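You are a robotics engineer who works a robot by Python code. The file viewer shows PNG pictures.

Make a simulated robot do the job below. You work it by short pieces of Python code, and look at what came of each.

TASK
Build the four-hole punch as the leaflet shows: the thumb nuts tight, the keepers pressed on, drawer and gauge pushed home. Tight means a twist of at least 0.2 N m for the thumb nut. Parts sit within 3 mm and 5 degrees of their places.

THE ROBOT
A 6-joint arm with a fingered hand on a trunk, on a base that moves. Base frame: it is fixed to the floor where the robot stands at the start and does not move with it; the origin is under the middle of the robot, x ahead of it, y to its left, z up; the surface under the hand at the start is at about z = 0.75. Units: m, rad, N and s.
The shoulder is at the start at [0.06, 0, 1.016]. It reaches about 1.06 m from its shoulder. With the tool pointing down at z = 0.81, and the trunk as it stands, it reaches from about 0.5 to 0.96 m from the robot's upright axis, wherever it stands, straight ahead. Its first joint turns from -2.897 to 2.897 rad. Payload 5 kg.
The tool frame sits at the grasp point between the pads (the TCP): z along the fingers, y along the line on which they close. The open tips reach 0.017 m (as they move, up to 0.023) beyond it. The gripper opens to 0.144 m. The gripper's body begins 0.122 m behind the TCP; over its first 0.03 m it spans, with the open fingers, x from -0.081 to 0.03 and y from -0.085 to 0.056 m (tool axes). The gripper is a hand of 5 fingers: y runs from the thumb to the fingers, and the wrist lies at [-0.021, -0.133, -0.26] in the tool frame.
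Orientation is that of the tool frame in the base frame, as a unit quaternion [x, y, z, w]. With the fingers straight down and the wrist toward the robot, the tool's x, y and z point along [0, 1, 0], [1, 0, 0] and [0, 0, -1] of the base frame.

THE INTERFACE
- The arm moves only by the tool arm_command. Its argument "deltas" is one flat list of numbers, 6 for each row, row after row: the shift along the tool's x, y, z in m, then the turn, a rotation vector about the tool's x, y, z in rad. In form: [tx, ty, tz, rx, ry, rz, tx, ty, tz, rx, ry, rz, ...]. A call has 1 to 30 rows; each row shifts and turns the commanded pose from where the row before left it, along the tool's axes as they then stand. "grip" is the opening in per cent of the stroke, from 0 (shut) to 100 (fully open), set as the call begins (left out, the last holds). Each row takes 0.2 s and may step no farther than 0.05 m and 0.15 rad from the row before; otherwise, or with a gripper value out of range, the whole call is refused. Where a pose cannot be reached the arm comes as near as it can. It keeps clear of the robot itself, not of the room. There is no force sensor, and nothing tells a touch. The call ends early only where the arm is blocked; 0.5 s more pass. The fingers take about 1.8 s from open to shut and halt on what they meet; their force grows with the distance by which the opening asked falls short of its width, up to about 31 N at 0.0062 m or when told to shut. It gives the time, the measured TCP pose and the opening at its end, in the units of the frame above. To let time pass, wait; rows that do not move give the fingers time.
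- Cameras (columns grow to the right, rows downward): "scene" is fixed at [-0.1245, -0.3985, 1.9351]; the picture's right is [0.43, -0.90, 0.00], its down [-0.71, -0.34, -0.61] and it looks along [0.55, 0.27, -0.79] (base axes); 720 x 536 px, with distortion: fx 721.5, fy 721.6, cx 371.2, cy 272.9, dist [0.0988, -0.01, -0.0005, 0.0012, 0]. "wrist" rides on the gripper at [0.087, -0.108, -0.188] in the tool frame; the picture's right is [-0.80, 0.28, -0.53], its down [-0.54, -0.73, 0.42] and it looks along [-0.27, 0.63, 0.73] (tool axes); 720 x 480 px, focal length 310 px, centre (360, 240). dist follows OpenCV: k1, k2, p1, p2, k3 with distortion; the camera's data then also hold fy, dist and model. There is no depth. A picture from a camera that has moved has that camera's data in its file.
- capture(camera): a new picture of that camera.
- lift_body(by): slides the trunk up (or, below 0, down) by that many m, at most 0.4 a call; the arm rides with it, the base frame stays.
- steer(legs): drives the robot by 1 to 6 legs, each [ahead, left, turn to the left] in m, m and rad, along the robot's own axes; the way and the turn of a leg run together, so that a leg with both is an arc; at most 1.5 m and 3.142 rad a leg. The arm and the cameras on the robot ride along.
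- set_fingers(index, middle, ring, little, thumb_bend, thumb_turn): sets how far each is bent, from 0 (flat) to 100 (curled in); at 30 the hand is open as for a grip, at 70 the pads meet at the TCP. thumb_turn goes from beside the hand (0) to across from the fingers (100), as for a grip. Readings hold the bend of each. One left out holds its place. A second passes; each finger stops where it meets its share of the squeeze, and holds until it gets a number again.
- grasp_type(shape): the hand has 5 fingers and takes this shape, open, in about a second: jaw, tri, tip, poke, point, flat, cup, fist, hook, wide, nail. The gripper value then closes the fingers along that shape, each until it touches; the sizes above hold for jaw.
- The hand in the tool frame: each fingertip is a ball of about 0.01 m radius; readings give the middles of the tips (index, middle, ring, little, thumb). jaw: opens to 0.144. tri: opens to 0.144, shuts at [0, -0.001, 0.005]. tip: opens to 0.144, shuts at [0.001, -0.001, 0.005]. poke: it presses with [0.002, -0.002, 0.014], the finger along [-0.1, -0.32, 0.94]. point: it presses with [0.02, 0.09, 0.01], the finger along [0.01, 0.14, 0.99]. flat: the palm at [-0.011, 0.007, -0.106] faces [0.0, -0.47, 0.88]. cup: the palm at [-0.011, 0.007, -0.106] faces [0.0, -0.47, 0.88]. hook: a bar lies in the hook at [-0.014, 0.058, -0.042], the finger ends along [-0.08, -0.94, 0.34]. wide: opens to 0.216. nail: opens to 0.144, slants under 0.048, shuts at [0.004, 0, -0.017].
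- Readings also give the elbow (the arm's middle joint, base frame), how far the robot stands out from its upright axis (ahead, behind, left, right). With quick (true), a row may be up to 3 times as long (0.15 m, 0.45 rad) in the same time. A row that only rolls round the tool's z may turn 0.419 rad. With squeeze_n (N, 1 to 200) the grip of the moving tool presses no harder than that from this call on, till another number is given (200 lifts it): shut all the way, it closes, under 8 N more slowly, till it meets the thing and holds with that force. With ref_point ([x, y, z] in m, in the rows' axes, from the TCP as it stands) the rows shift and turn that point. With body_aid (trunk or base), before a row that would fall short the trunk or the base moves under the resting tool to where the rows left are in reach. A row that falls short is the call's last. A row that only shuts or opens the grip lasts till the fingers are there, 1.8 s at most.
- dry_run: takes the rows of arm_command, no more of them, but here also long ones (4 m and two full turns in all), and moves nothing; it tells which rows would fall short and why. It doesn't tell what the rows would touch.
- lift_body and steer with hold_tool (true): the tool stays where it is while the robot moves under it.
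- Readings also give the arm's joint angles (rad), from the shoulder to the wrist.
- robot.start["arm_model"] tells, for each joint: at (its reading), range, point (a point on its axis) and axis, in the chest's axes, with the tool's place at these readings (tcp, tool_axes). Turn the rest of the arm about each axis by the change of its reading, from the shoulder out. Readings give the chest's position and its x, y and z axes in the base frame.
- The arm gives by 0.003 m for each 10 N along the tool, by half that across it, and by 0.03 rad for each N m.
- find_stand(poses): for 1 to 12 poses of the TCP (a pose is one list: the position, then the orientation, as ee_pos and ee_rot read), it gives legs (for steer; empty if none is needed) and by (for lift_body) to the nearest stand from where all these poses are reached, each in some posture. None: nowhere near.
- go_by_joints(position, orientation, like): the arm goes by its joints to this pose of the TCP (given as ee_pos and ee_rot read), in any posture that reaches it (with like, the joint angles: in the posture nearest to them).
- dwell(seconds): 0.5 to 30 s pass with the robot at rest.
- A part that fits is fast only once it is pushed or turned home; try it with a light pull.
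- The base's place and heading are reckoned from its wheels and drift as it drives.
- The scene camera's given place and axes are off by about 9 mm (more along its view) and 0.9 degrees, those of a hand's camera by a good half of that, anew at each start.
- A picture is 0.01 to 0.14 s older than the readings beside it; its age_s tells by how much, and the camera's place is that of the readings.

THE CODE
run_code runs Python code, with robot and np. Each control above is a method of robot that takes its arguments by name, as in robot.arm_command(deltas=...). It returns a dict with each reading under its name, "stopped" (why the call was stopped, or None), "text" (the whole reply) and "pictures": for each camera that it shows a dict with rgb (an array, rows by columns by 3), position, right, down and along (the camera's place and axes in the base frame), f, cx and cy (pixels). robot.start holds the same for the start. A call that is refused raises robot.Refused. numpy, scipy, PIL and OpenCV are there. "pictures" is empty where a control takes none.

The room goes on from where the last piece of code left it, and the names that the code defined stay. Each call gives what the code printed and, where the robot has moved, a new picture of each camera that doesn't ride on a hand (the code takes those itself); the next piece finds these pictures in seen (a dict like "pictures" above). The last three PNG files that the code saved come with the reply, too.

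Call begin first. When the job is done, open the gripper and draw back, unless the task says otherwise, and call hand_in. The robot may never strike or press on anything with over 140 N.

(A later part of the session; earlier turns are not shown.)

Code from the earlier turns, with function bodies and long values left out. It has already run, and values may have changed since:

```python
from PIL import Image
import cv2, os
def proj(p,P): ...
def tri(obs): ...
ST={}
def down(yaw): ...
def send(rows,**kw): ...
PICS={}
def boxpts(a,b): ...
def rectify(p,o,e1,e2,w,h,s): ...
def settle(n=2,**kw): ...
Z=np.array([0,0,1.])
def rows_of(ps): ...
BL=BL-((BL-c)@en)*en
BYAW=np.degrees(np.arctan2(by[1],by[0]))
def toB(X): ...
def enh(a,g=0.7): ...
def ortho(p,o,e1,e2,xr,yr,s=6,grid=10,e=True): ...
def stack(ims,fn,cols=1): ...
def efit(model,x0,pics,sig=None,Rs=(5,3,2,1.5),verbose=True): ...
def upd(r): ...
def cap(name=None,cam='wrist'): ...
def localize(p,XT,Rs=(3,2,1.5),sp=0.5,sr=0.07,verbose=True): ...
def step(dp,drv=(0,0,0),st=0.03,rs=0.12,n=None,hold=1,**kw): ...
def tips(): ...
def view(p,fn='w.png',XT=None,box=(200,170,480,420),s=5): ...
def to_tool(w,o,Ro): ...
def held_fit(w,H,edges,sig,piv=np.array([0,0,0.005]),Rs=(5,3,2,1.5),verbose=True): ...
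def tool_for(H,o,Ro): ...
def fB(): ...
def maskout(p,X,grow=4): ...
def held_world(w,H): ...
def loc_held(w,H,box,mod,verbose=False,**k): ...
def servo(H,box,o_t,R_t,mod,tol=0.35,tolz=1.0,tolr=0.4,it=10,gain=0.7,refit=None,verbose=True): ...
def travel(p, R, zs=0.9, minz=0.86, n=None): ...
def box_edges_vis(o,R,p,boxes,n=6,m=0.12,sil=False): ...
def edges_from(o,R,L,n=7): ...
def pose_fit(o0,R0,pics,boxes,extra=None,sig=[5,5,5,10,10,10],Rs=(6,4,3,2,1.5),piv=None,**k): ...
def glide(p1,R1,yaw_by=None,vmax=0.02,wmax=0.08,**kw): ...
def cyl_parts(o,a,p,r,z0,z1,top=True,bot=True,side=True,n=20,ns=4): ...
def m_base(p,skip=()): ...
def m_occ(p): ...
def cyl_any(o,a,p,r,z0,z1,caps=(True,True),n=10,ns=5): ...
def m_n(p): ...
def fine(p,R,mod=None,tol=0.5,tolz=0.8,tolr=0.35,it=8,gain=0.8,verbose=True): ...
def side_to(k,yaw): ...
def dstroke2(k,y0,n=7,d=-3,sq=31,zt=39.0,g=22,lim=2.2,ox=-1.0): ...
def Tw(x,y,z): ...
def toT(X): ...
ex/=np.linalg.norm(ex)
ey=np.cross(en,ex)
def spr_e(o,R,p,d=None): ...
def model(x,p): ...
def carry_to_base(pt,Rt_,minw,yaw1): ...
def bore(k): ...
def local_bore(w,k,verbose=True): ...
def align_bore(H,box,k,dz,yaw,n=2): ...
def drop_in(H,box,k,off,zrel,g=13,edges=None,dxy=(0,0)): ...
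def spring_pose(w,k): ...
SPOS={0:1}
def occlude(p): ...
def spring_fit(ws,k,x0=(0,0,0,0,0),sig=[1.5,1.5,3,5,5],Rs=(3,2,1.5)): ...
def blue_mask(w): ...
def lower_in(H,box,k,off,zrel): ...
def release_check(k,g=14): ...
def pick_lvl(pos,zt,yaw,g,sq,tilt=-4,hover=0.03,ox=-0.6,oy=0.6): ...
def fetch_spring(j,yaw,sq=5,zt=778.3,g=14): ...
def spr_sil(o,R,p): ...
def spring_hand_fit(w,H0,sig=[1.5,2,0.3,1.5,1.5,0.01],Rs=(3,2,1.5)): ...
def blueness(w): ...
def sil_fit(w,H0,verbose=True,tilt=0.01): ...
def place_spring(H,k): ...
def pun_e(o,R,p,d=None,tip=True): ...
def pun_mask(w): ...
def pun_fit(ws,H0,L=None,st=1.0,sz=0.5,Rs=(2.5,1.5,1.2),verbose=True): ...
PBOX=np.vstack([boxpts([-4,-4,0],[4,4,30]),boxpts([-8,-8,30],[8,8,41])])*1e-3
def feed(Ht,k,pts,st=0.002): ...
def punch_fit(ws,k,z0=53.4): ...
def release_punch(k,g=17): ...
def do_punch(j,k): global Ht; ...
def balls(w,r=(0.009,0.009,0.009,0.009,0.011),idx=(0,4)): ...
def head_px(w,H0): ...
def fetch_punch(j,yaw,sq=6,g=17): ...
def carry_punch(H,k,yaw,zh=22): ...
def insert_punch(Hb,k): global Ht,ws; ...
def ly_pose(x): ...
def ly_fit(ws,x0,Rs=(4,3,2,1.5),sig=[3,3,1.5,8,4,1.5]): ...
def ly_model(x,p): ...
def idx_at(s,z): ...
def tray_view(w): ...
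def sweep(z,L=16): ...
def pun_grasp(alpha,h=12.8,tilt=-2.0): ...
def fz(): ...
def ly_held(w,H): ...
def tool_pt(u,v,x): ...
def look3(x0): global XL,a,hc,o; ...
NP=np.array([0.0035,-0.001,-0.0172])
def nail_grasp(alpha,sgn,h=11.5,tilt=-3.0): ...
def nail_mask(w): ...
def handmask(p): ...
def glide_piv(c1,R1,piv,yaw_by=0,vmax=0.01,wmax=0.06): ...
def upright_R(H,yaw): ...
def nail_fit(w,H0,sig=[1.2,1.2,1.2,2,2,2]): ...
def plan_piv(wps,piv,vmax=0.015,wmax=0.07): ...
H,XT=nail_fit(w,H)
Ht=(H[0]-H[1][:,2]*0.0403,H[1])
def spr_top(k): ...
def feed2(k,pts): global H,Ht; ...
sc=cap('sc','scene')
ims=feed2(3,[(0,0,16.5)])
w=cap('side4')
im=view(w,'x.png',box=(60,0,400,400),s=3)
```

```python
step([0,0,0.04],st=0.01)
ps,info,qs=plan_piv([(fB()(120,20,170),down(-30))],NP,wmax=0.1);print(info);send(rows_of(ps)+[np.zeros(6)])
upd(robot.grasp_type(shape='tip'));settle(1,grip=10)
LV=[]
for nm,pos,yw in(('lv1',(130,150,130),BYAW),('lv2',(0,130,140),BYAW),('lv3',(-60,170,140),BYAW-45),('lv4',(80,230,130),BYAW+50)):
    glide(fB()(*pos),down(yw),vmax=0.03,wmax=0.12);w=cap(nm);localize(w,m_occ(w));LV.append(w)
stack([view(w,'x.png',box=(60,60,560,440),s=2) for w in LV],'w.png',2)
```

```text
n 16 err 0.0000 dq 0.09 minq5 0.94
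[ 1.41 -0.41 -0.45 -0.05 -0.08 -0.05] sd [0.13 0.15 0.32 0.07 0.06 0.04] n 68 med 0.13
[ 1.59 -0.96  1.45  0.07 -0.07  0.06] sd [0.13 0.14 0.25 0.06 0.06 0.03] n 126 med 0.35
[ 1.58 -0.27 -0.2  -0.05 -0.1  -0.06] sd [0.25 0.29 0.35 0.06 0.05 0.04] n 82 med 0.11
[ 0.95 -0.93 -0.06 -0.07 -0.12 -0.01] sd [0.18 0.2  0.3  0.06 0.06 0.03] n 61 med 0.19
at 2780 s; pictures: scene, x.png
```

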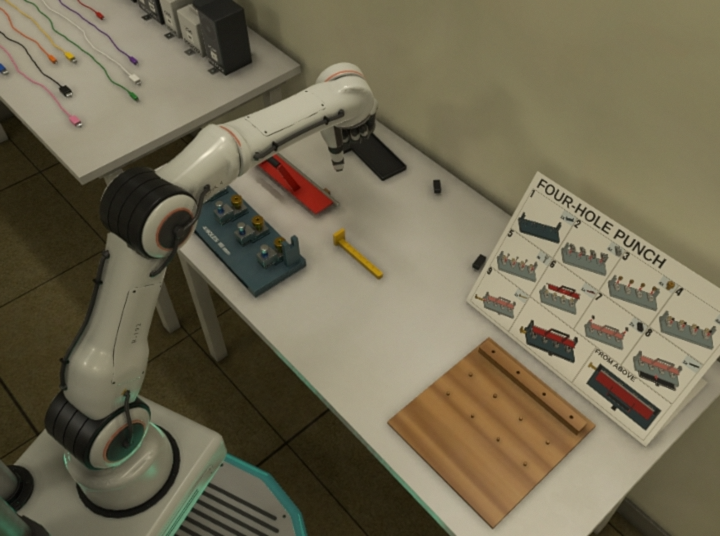

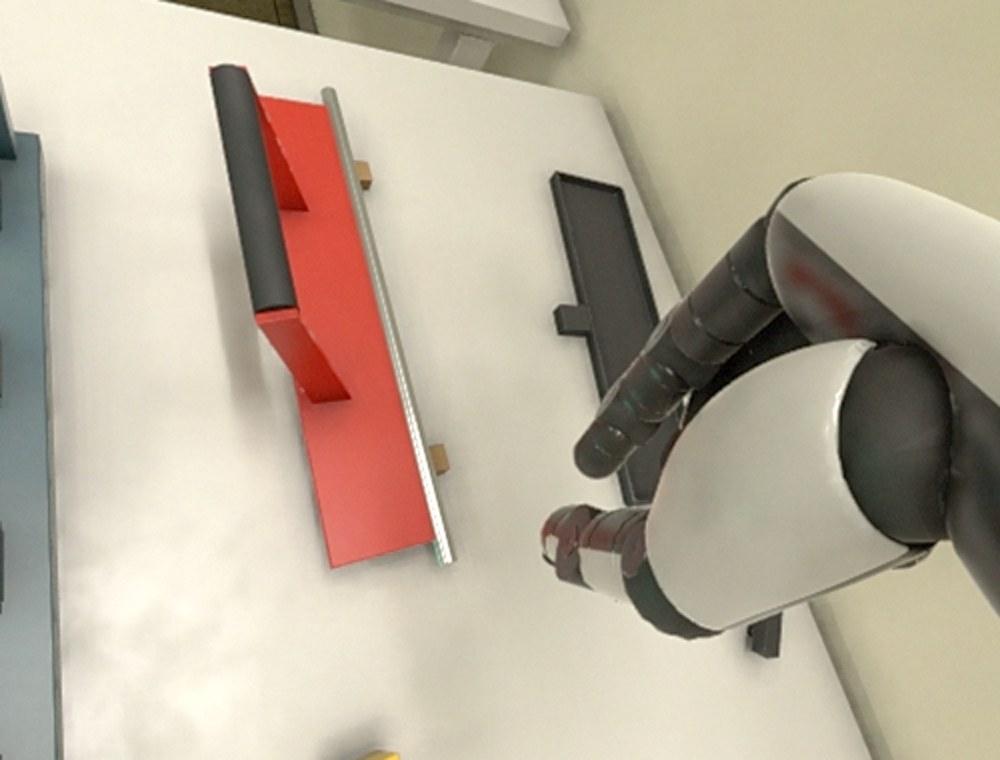

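```python
stack([view(w,'x.png',box=(60,60,510,420),s=2) for w in LV],'w.png',2)
best=[]
for n in ('l1','l2','l3','l4','l5'):
    w=PICS[n];c=BL+ex*0.2+ey*0.12;print(n,np.round(np.linalg.norm(w['position']-c),3),np.round(proj(w,np.array([BL+ex*0.15+ey*0.13,BL+ex*0.25+ey*0.04]))))
Image.fromarray(enh(rectify(PICS['l3'],BL+ey*0.19-ex*0.0,ex,-ey,0.42,0.19,4200))).save('a.png')
Image.fromarray(enh(rectify(PICS['l5'],BL+ey*0.19-ex*0.0,ex,-ey,0.42,0.19,4200))).save('b.png')
```

```text
l1 0.375 [[224. 264.]
 [310. 342.]]
l2 0.375 [[223. 264.]
 [310. 342.]]
l3 0.286 [[-381.  407.]
 [   6.  519.]]
l4 0.278 [[230. 312.]
 [350. 401.]]
l5 0.309 [[361. 297.]
 [454. 379.]]
at 2780 s; pictures: w.png, a.png, b.png
```

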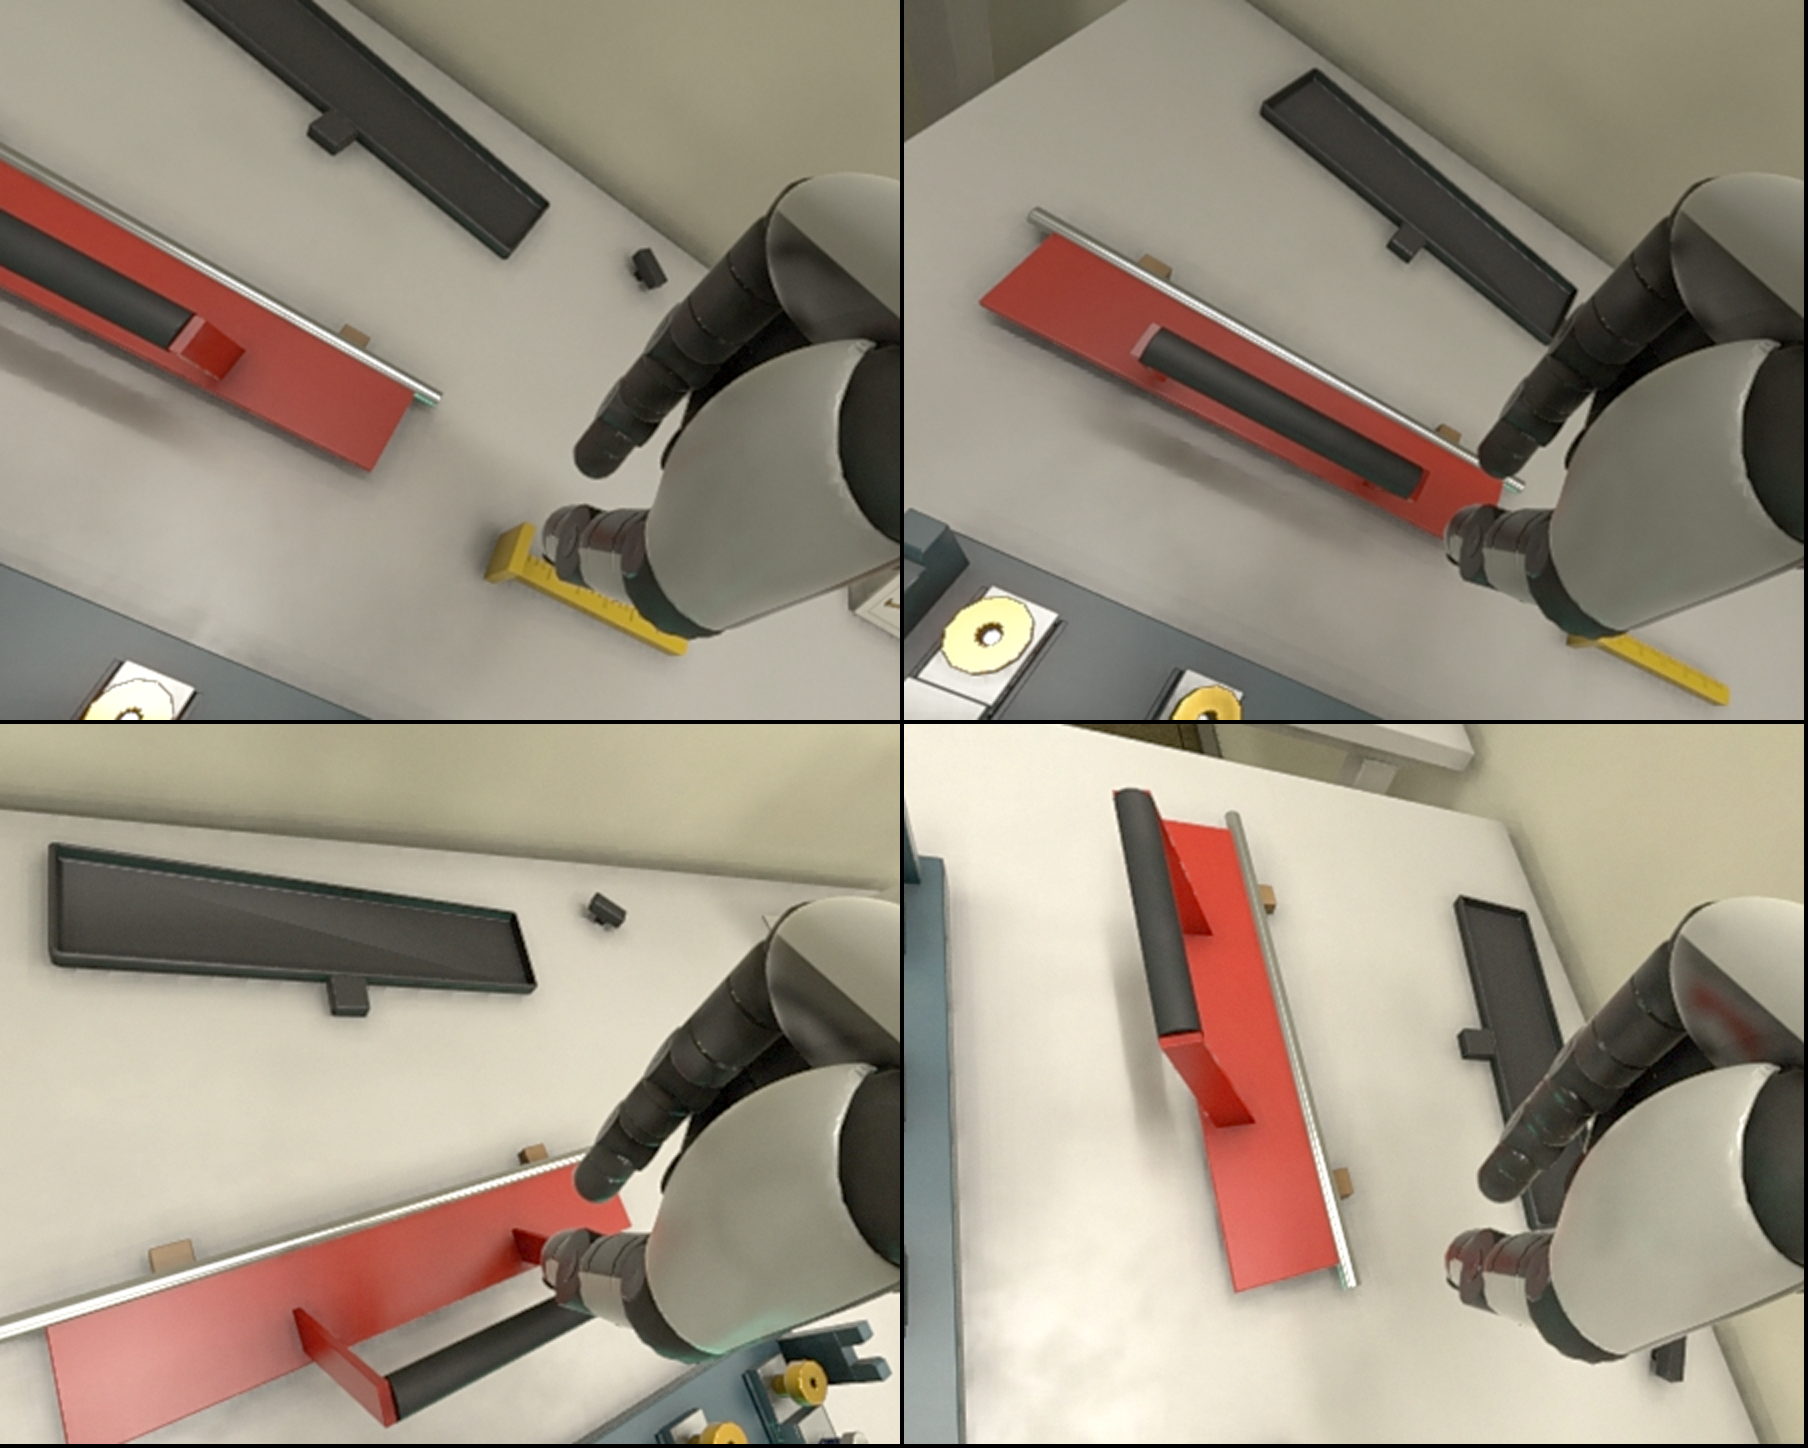

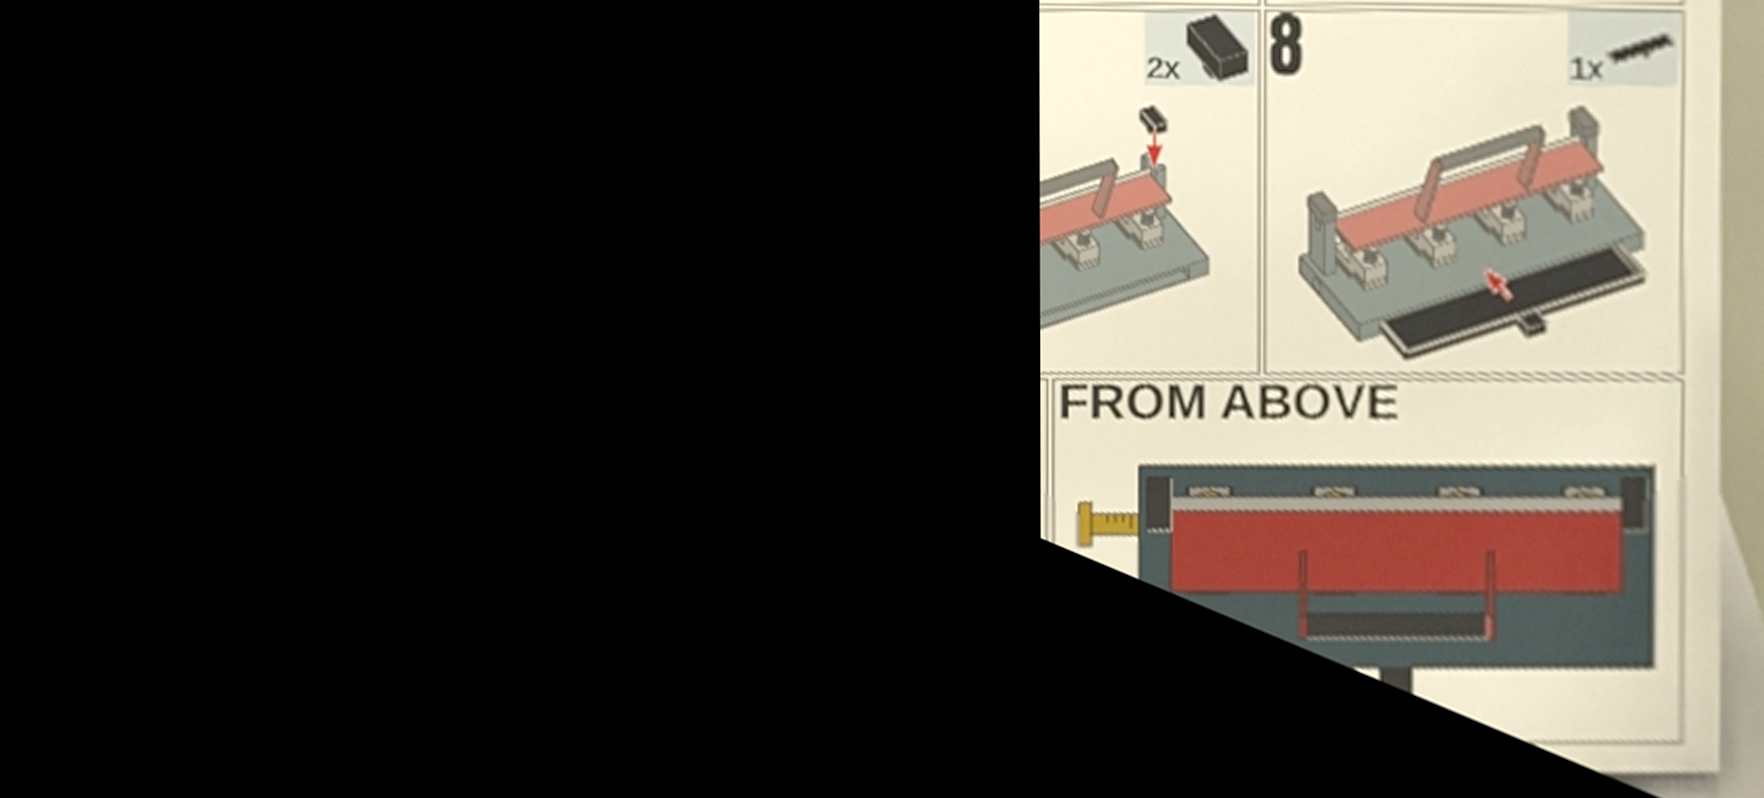

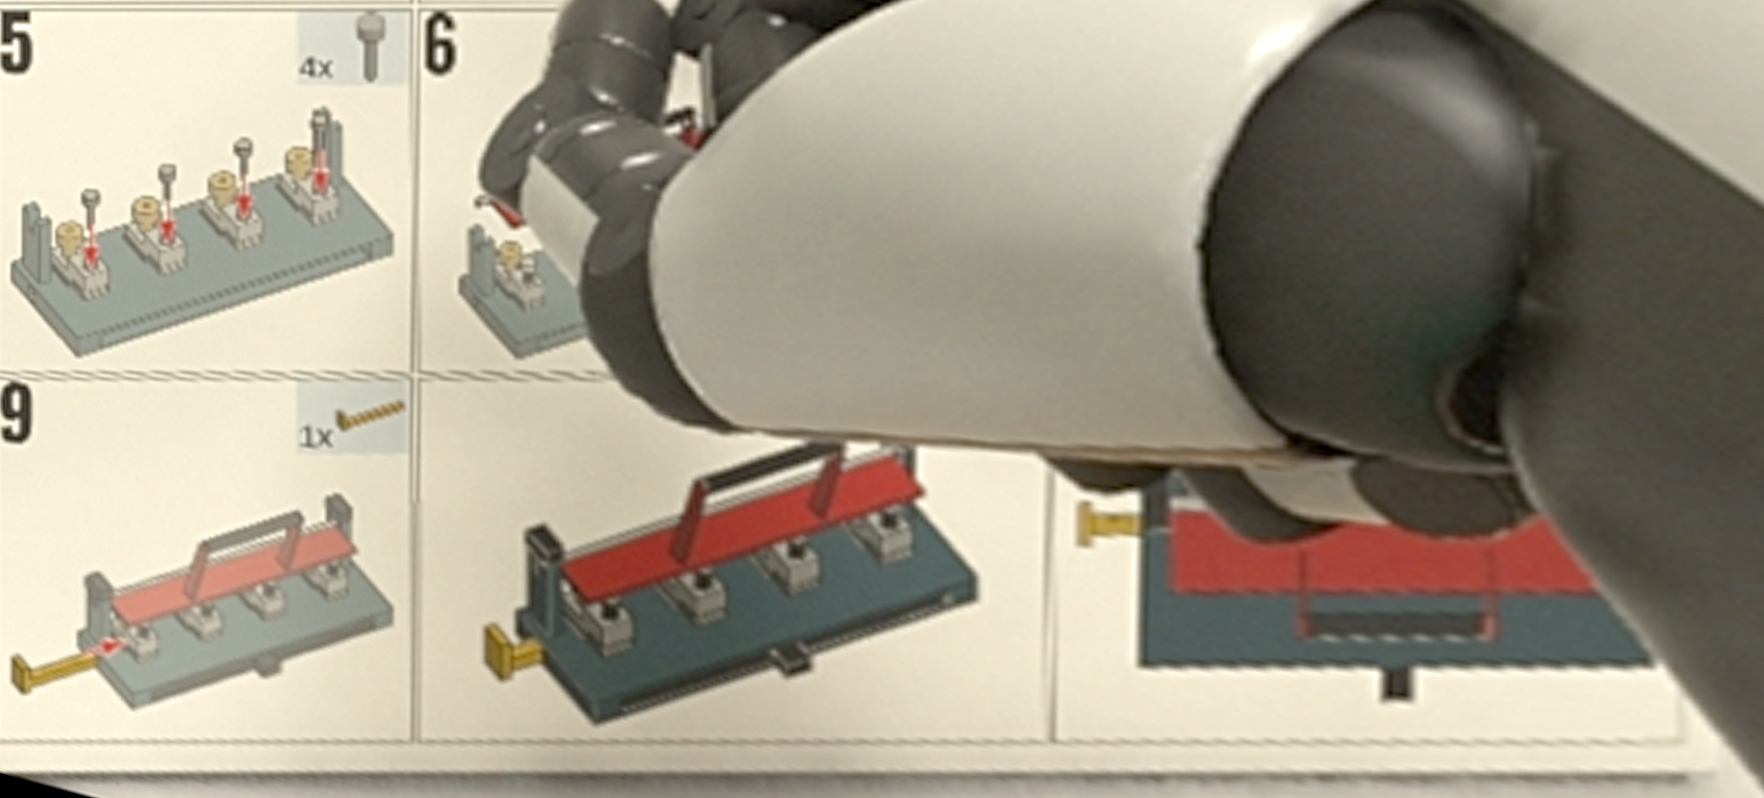

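```python
import inspect
print(list(PICS.keys())[-30:])
from PIL import Image
for i,n in enumerate(['lv1','lv2','lv3']):
    Image.fromarray(PICS[n]['rgb']).resize((1440,960),Image.LANCZOS).save(f'a{i}.png')
```

```text
['g5', 'g6', 'front4', 'g7', 'g8', 'h4', 'h5', 'h6', 'h7', 'n1', 'e0', 'e1', 'e2', 'g0', 's0', 's1', 's2', 'g1', 'v1', 'v2', 'p1', 'p2', 'p3', 'nl', 'sc', 'side4', 'lv1', 'lv2', 'lv3', 'lv4']
at 2780 s; pictures: a0.png, a1.png, a2.png
```

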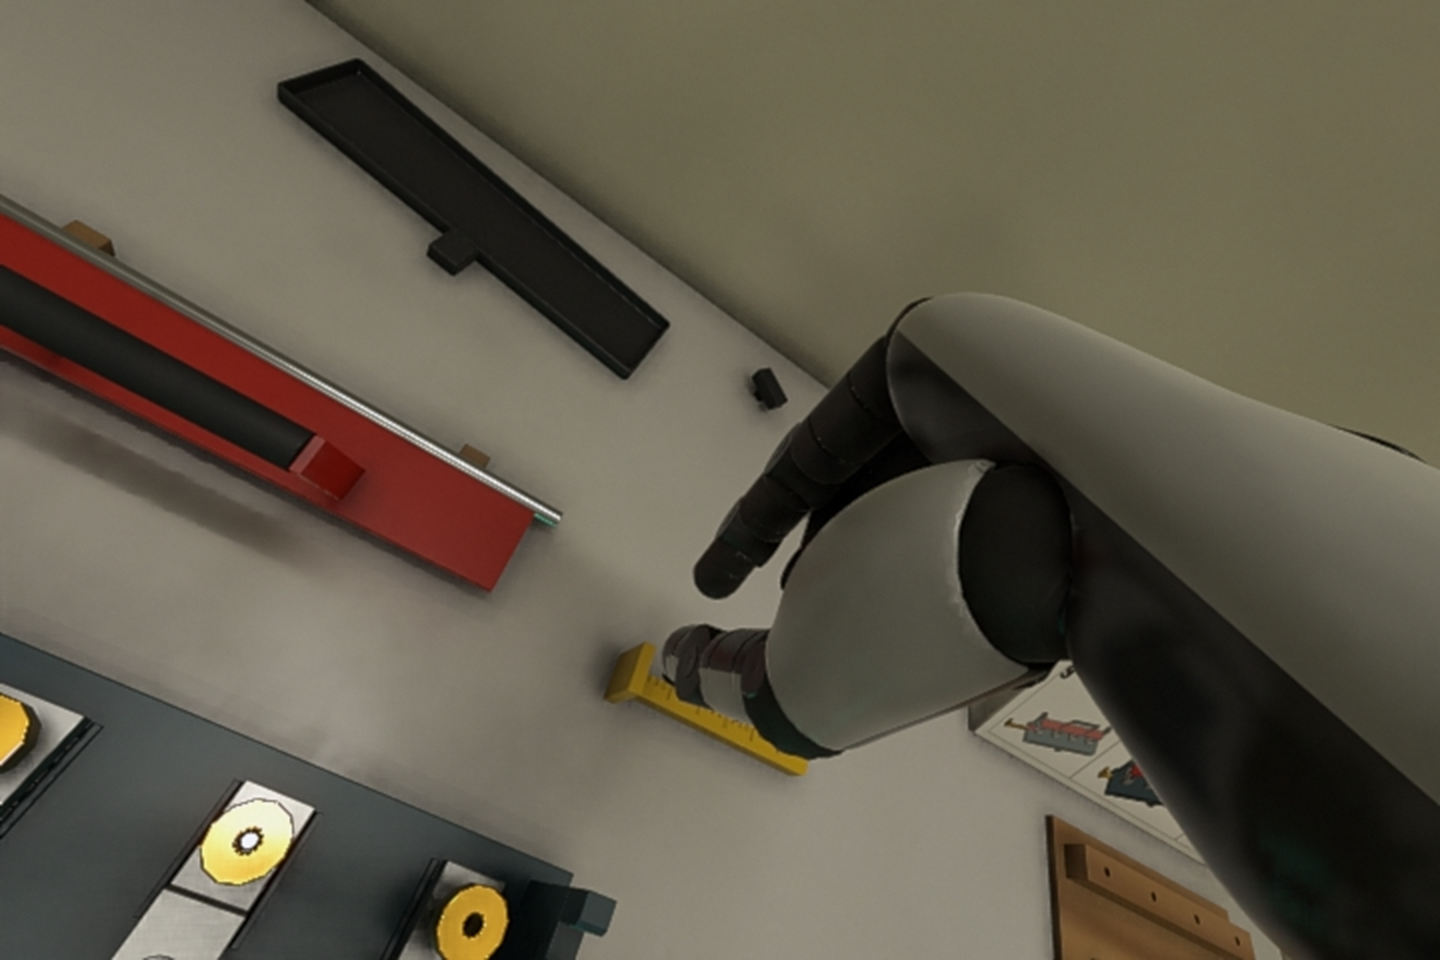

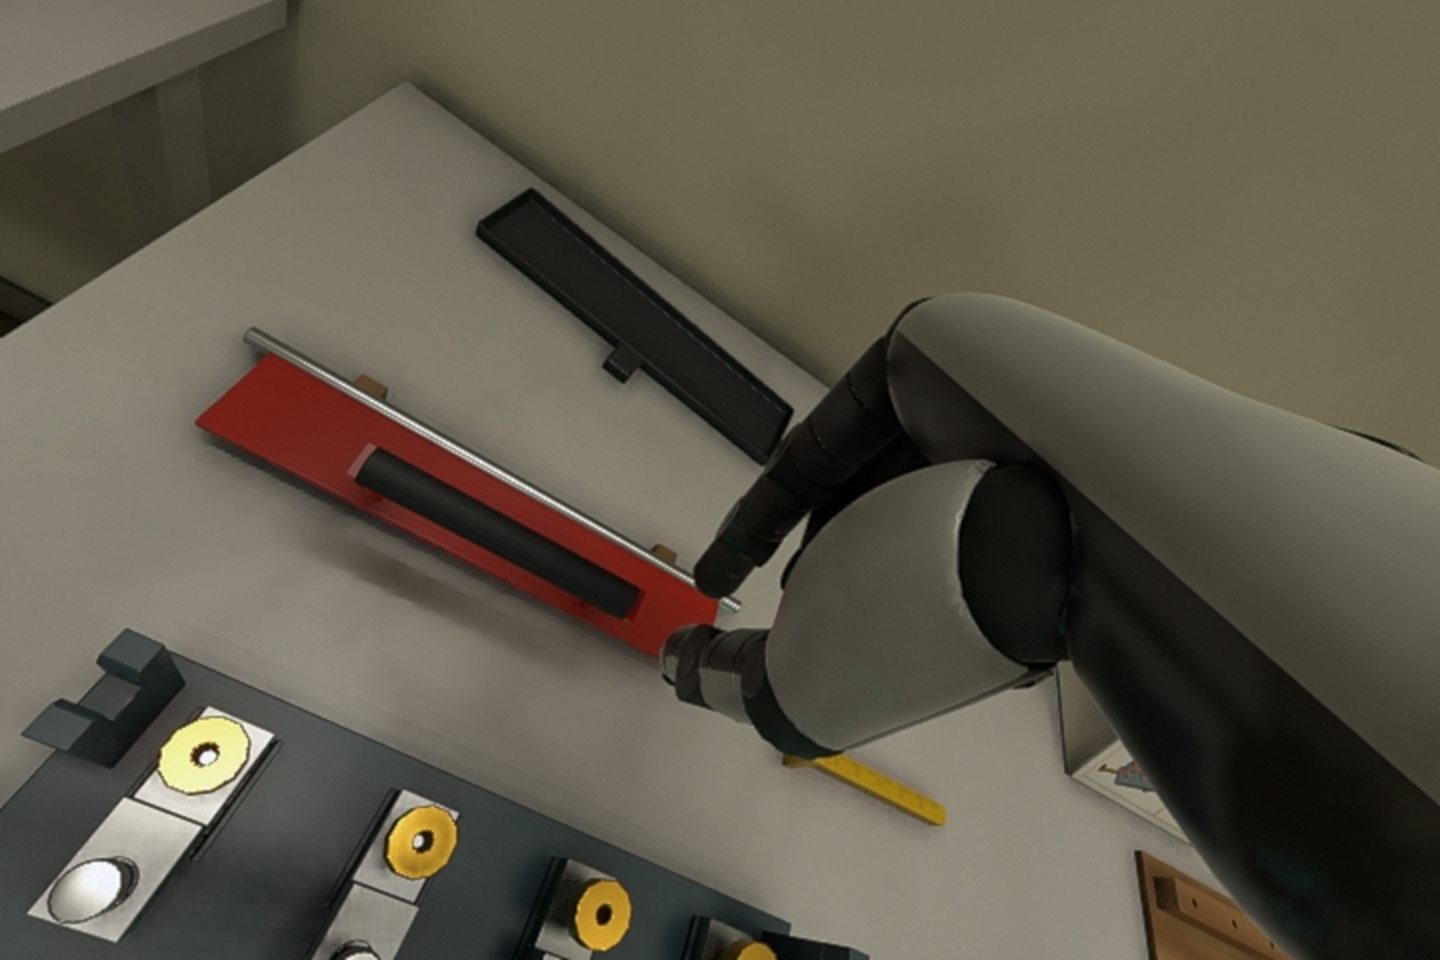

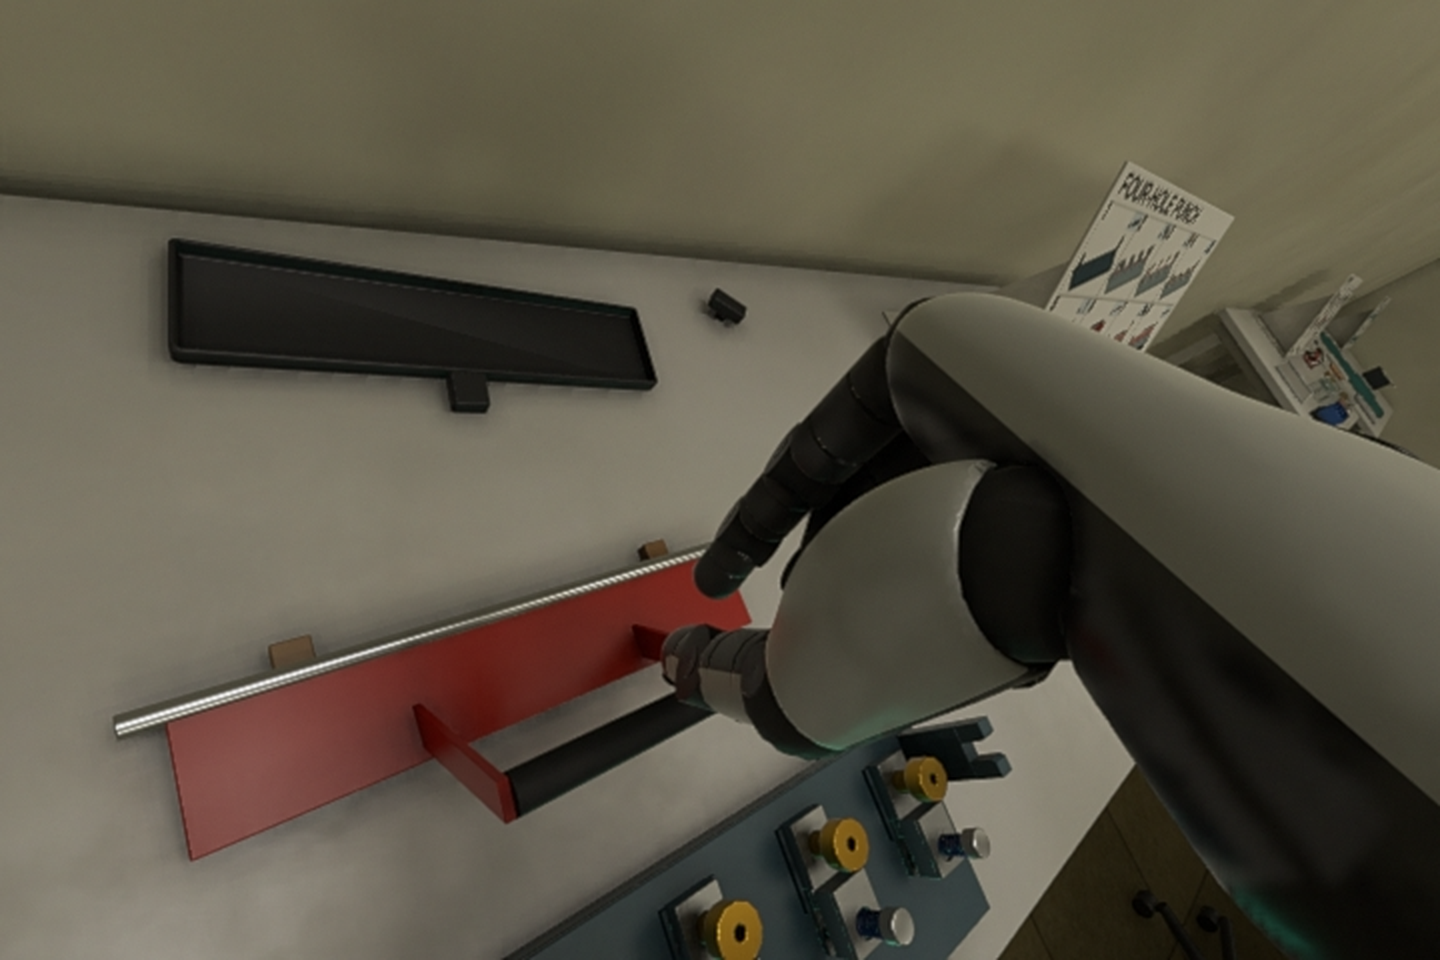

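```python
import dis
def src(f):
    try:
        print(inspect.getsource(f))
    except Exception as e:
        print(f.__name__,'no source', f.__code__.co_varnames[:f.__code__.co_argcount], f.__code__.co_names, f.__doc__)
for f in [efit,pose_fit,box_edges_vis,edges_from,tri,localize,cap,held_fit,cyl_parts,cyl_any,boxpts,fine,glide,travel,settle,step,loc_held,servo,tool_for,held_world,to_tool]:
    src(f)
print(list(PICS.keys()))
Image.fromarray(PICS['lv4']['rgb']).resize((1440,960),Image.LANCZOS).save('a0.png')
```

```text
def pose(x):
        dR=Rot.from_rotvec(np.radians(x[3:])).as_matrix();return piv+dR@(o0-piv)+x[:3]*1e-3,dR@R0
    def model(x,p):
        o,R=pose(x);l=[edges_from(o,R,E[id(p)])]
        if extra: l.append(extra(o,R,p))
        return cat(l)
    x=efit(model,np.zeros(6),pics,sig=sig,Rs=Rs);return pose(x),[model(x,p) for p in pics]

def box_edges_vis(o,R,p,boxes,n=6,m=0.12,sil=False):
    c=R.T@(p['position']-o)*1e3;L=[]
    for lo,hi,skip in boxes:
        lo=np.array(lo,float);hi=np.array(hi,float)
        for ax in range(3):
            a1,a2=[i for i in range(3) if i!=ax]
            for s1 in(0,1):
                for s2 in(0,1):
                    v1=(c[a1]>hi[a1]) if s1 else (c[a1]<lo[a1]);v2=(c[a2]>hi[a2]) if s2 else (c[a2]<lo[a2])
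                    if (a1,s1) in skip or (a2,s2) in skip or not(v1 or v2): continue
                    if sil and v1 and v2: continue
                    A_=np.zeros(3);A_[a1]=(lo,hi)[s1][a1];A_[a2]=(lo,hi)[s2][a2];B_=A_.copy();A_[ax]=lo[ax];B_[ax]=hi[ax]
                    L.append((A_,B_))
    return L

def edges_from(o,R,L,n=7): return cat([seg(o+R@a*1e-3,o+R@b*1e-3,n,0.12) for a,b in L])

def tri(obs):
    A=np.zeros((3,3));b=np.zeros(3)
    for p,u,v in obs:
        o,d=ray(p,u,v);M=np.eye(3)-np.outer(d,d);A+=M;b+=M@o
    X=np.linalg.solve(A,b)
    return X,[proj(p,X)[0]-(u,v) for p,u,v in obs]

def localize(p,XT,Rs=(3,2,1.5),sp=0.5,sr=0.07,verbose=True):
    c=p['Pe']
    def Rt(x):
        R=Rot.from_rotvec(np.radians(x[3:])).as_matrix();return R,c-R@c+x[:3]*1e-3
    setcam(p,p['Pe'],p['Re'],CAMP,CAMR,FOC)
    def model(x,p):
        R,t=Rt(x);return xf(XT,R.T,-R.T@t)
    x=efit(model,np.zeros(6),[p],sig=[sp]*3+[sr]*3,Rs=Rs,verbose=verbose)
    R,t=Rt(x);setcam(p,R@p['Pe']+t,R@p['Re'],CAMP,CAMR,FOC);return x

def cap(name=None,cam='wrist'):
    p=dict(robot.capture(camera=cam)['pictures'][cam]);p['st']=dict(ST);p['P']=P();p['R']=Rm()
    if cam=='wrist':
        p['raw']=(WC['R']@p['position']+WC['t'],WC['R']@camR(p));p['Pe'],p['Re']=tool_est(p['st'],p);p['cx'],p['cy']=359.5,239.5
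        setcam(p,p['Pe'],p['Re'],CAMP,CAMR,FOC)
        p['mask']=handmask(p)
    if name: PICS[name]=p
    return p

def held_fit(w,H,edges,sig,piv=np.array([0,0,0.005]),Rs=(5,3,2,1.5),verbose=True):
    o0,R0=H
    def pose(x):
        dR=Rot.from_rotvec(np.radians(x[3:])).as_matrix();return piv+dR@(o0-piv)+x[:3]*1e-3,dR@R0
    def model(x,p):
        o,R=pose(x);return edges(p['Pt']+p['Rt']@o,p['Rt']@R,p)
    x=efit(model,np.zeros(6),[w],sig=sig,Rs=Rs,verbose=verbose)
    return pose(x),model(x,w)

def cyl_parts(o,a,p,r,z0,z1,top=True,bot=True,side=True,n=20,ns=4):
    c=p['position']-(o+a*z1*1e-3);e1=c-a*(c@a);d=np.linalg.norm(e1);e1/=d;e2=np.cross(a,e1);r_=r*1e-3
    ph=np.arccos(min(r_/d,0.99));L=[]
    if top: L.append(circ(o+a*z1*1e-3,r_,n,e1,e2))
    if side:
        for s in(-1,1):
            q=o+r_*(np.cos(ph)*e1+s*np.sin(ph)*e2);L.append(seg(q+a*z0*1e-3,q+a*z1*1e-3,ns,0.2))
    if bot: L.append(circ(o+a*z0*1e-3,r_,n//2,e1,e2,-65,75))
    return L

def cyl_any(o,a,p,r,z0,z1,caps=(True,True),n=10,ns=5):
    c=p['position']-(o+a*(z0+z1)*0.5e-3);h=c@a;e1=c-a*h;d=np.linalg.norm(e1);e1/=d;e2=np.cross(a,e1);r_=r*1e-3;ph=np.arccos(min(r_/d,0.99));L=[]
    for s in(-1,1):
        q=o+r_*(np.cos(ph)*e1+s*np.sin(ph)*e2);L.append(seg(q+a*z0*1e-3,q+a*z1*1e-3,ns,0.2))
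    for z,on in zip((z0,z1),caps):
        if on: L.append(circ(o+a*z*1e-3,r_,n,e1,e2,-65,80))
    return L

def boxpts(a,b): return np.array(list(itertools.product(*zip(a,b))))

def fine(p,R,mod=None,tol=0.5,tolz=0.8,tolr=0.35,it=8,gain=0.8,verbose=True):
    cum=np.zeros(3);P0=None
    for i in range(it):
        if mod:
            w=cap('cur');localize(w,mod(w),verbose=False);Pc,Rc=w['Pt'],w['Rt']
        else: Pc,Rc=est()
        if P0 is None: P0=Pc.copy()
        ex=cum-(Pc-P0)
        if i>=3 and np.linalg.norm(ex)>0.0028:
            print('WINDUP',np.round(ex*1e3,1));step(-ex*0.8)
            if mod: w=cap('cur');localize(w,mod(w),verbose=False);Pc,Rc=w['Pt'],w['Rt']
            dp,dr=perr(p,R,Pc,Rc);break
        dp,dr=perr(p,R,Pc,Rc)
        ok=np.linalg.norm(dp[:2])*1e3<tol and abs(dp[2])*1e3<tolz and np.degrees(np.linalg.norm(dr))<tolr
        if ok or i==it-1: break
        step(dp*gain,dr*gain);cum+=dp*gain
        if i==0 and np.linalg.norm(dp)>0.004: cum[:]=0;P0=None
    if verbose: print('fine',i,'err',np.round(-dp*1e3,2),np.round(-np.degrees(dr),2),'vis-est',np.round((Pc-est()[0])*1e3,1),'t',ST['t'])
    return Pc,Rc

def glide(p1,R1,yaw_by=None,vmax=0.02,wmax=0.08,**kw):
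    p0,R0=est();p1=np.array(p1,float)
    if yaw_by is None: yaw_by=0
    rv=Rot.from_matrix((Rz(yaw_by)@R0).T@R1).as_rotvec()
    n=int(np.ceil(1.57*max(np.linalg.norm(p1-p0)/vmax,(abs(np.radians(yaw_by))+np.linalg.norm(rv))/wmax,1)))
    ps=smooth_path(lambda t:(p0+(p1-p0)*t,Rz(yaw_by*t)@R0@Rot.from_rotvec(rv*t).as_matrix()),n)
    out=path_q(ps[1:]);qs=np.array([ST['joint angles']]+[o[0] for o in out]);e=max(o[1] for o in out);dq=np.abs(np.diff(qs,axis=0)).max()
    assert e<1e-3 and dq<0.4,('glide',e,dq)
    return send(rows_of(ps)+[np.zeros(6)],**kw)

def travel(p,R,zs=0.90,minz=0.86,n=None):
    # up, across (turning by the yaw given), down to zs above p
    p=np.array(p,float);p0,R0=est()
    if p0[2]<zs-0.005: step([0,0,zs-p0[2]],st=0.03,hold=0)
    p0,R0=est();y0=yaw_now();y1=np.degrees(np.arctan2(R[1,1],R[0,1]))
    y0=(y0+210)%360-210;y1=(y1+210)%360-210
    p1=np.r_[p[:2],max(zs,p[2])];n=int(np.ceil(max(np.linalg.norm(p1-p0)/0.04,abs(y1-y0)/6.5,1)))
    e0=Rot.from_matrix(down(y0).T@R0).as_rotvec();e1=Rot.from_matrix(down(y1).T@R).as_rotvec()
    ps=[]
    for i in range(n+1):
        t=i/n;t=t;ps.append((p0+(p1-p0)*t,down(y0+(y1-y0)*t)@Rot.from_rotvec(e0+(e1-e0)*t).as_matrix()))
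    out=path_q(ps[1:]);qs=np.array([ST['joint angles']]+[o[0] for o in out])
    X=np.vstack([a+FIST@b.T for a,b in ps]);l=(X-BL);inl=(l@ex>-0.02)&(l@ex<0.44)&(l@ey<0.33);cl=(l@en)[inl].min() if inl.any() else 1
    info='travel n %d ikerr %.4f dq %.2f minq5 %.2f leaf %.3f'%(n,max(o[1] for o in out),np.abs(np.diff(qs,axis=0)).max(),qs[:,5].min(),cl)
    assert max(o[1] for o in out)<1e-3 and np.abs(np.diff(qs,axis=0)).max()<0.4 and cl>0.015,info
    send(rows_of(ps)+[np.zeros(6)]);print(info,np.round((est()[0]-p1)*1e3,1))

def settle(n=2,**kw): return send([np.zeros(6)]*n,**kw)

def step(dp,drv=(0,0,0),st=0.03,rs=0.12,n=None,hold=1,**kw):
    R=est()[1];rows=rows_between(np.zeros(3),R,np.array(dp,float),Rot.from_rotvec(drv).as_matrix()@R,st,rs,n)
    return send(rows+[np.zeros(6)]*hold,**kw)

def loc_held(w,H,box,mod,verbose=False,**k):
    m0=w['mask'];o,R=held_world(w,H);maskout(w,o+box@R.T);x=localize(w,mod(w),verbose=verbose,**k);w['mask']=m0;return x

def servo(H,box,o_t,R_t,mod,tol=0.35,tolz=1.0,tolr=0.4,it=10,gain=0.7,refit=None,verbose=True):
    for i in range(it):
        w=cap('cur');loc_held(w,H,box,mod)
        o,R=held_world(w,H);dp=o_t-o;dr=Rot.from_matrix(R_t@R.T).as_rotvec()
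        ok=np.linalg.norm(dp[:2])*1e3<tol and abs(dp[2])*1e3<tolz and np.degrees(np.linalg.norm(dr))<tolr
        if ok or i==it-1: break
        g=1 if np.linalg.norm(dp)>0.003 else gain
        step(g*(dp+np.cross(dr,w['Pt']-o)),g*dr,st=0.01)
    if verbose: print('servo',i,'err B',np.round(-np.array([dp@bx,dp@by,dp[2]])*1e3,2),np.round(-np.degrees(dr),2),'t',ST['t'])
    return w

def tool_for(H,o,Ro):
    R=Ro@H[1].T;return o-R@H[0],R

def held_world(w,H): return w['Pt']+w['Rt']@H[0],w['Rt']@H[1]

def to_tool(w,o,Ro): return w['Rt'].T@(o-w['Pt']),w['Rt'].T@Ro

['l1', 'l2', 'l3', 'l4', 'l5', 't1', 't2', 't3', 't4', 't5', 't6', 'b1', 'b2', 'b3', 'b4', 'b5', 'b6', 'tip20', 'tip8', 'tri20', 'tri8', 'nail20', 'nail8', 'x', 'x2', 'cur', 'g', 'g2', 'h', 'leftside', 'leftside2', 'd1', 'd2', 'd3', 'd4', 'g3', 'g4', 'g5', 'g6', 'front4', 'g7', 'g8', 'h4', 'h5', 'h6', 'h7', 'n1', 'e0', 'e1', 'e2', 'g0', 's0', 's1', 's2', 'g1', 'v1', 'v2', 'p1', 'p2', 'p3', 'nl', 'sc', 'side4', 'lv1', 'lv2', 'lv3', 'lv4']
at 2780 s; pictures: a0.png
```

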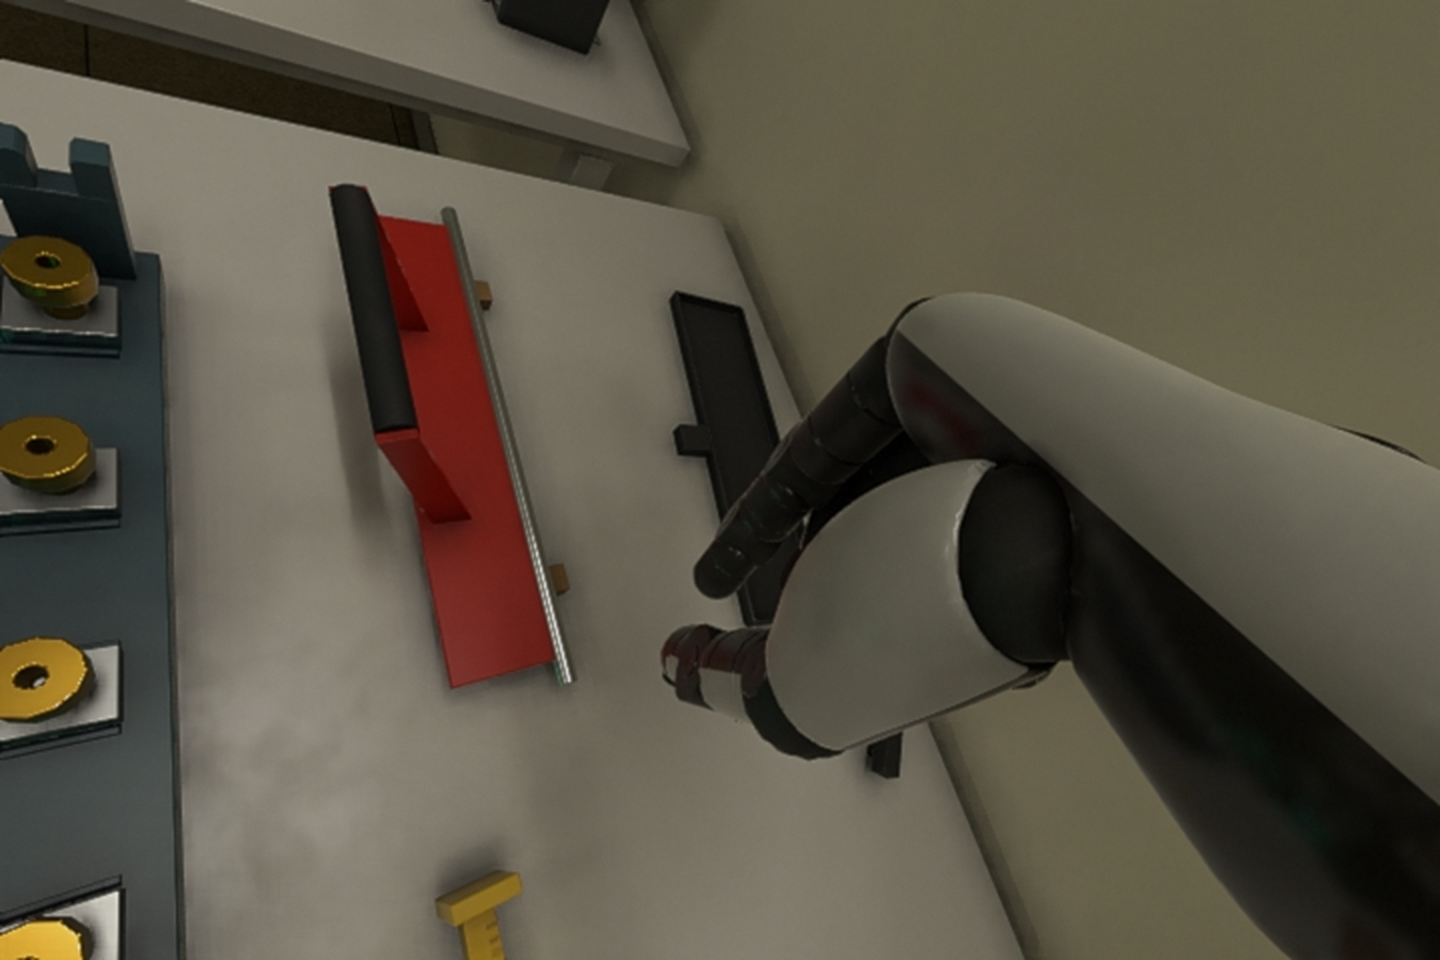

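```python
def t2(*obs):
    X,e=tri([(PICS[n],(u-0.5)/2,(v-0.5)/2) for n,u,v in obs]);return np.round(toB(X),1),np.round(np.abs(e).max(),1)
print('FL',t2(('lv2',196,423),('lv3',191,859)))
print('FR',t2(('lv1',491,589),('lv3',750,621),('lv4',451,688)))
print('axL',t2(('lv2',249,335),('lv3',115,727),('lv4',448,212)))
print('axR',t2(('lv1',560,519),('lv2',740,607),('lv4',568,683)))
print('armR top front',t2(('lv1',297,473),('lv4',378,444),('lv2',635,622)))
print('armR top back',t2(('lv1',326,439),('lv4',418,438),('lv2',646,595)))
print('armR bot back',t2(('lv1',364,471),('lv4',470,518)))
print('armL top front',t2(('lv2',346,475),('lv3',505,823)))
print('armL top back',t2(('lv2',368,443),('lv3',497,774)))
print('restL back top-left',t2(('lv1',78,221),('lv2',364,373),('lv3',269,644),('lv4',475,280)))
print('restR back top-right',t2(('lv1',489,457),('lv2',677,553),('lv3',664,540),('lv4',562,589)))
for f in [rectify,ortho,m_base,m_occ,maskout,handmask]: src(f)
for i,n in enumerate(['l3','l4','l5']):
    Image.fromarray(PICS[n]['rgb']).resize((1440,960),Image.LANCZOS).save(f'a{i}.png')
```

```text
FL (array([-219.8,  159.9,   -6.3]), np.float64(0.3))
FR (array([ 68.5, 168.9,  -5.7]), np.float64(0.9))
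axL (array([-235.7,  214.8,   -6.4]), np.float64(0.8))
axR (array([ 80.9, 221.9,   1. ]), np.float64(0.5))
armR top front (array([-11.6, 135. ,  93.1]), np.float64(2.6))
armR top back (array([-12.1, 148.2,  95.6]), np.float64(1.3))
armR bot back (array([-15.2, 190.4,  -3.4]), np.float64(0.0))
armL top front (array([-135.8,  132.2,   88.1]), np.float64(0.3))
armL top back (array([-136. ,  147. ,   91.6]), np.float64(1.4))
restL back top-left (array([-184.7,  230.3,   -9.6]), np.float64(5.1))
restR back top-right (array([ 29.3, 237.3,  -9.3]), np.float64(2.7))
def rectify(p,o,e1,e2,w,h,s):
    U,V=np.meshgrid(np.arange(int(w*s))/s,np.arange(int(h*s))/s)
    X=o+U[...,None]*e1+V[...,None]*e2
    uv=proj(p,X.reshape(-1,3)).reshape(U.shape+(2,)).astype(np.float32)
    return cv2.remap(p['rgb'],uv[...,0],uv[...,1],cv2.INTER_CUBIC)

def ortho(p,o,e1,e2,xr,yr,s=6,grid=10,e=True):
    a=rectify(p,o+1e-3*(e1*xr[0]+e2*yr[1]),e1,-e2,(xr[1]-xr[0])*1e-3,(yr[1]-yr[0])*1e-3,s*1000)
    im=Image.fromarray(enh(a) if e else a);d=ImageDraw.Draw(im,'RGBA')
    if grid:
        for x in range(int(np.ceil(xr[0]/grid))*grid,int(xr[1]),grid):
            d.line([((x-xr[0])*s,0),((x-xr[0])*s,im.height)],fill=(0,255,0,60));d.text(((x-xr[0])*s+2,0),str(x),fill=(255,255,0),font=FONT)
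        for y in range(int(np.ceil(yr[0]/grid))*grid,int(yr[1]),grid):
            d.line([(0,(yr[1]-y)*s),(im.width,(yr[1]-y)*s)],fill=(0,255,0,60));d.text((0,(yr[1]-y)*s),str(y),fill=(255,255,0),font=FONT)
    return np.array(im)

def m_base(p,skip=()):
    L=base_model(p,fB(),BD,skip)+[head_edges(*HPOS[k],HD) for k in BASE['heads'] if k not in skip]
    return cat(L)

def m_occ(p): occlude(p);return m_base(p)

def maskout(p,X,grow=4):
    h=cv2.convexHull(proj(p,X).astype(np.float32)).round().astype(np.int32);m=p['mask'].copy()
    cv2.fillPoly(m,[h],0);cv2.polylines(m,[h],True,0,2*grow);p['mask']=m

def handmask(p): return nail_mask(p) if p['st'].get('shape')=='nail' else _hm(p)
at 2780 s; pictures: a0.png, a1.png, a2.png
```

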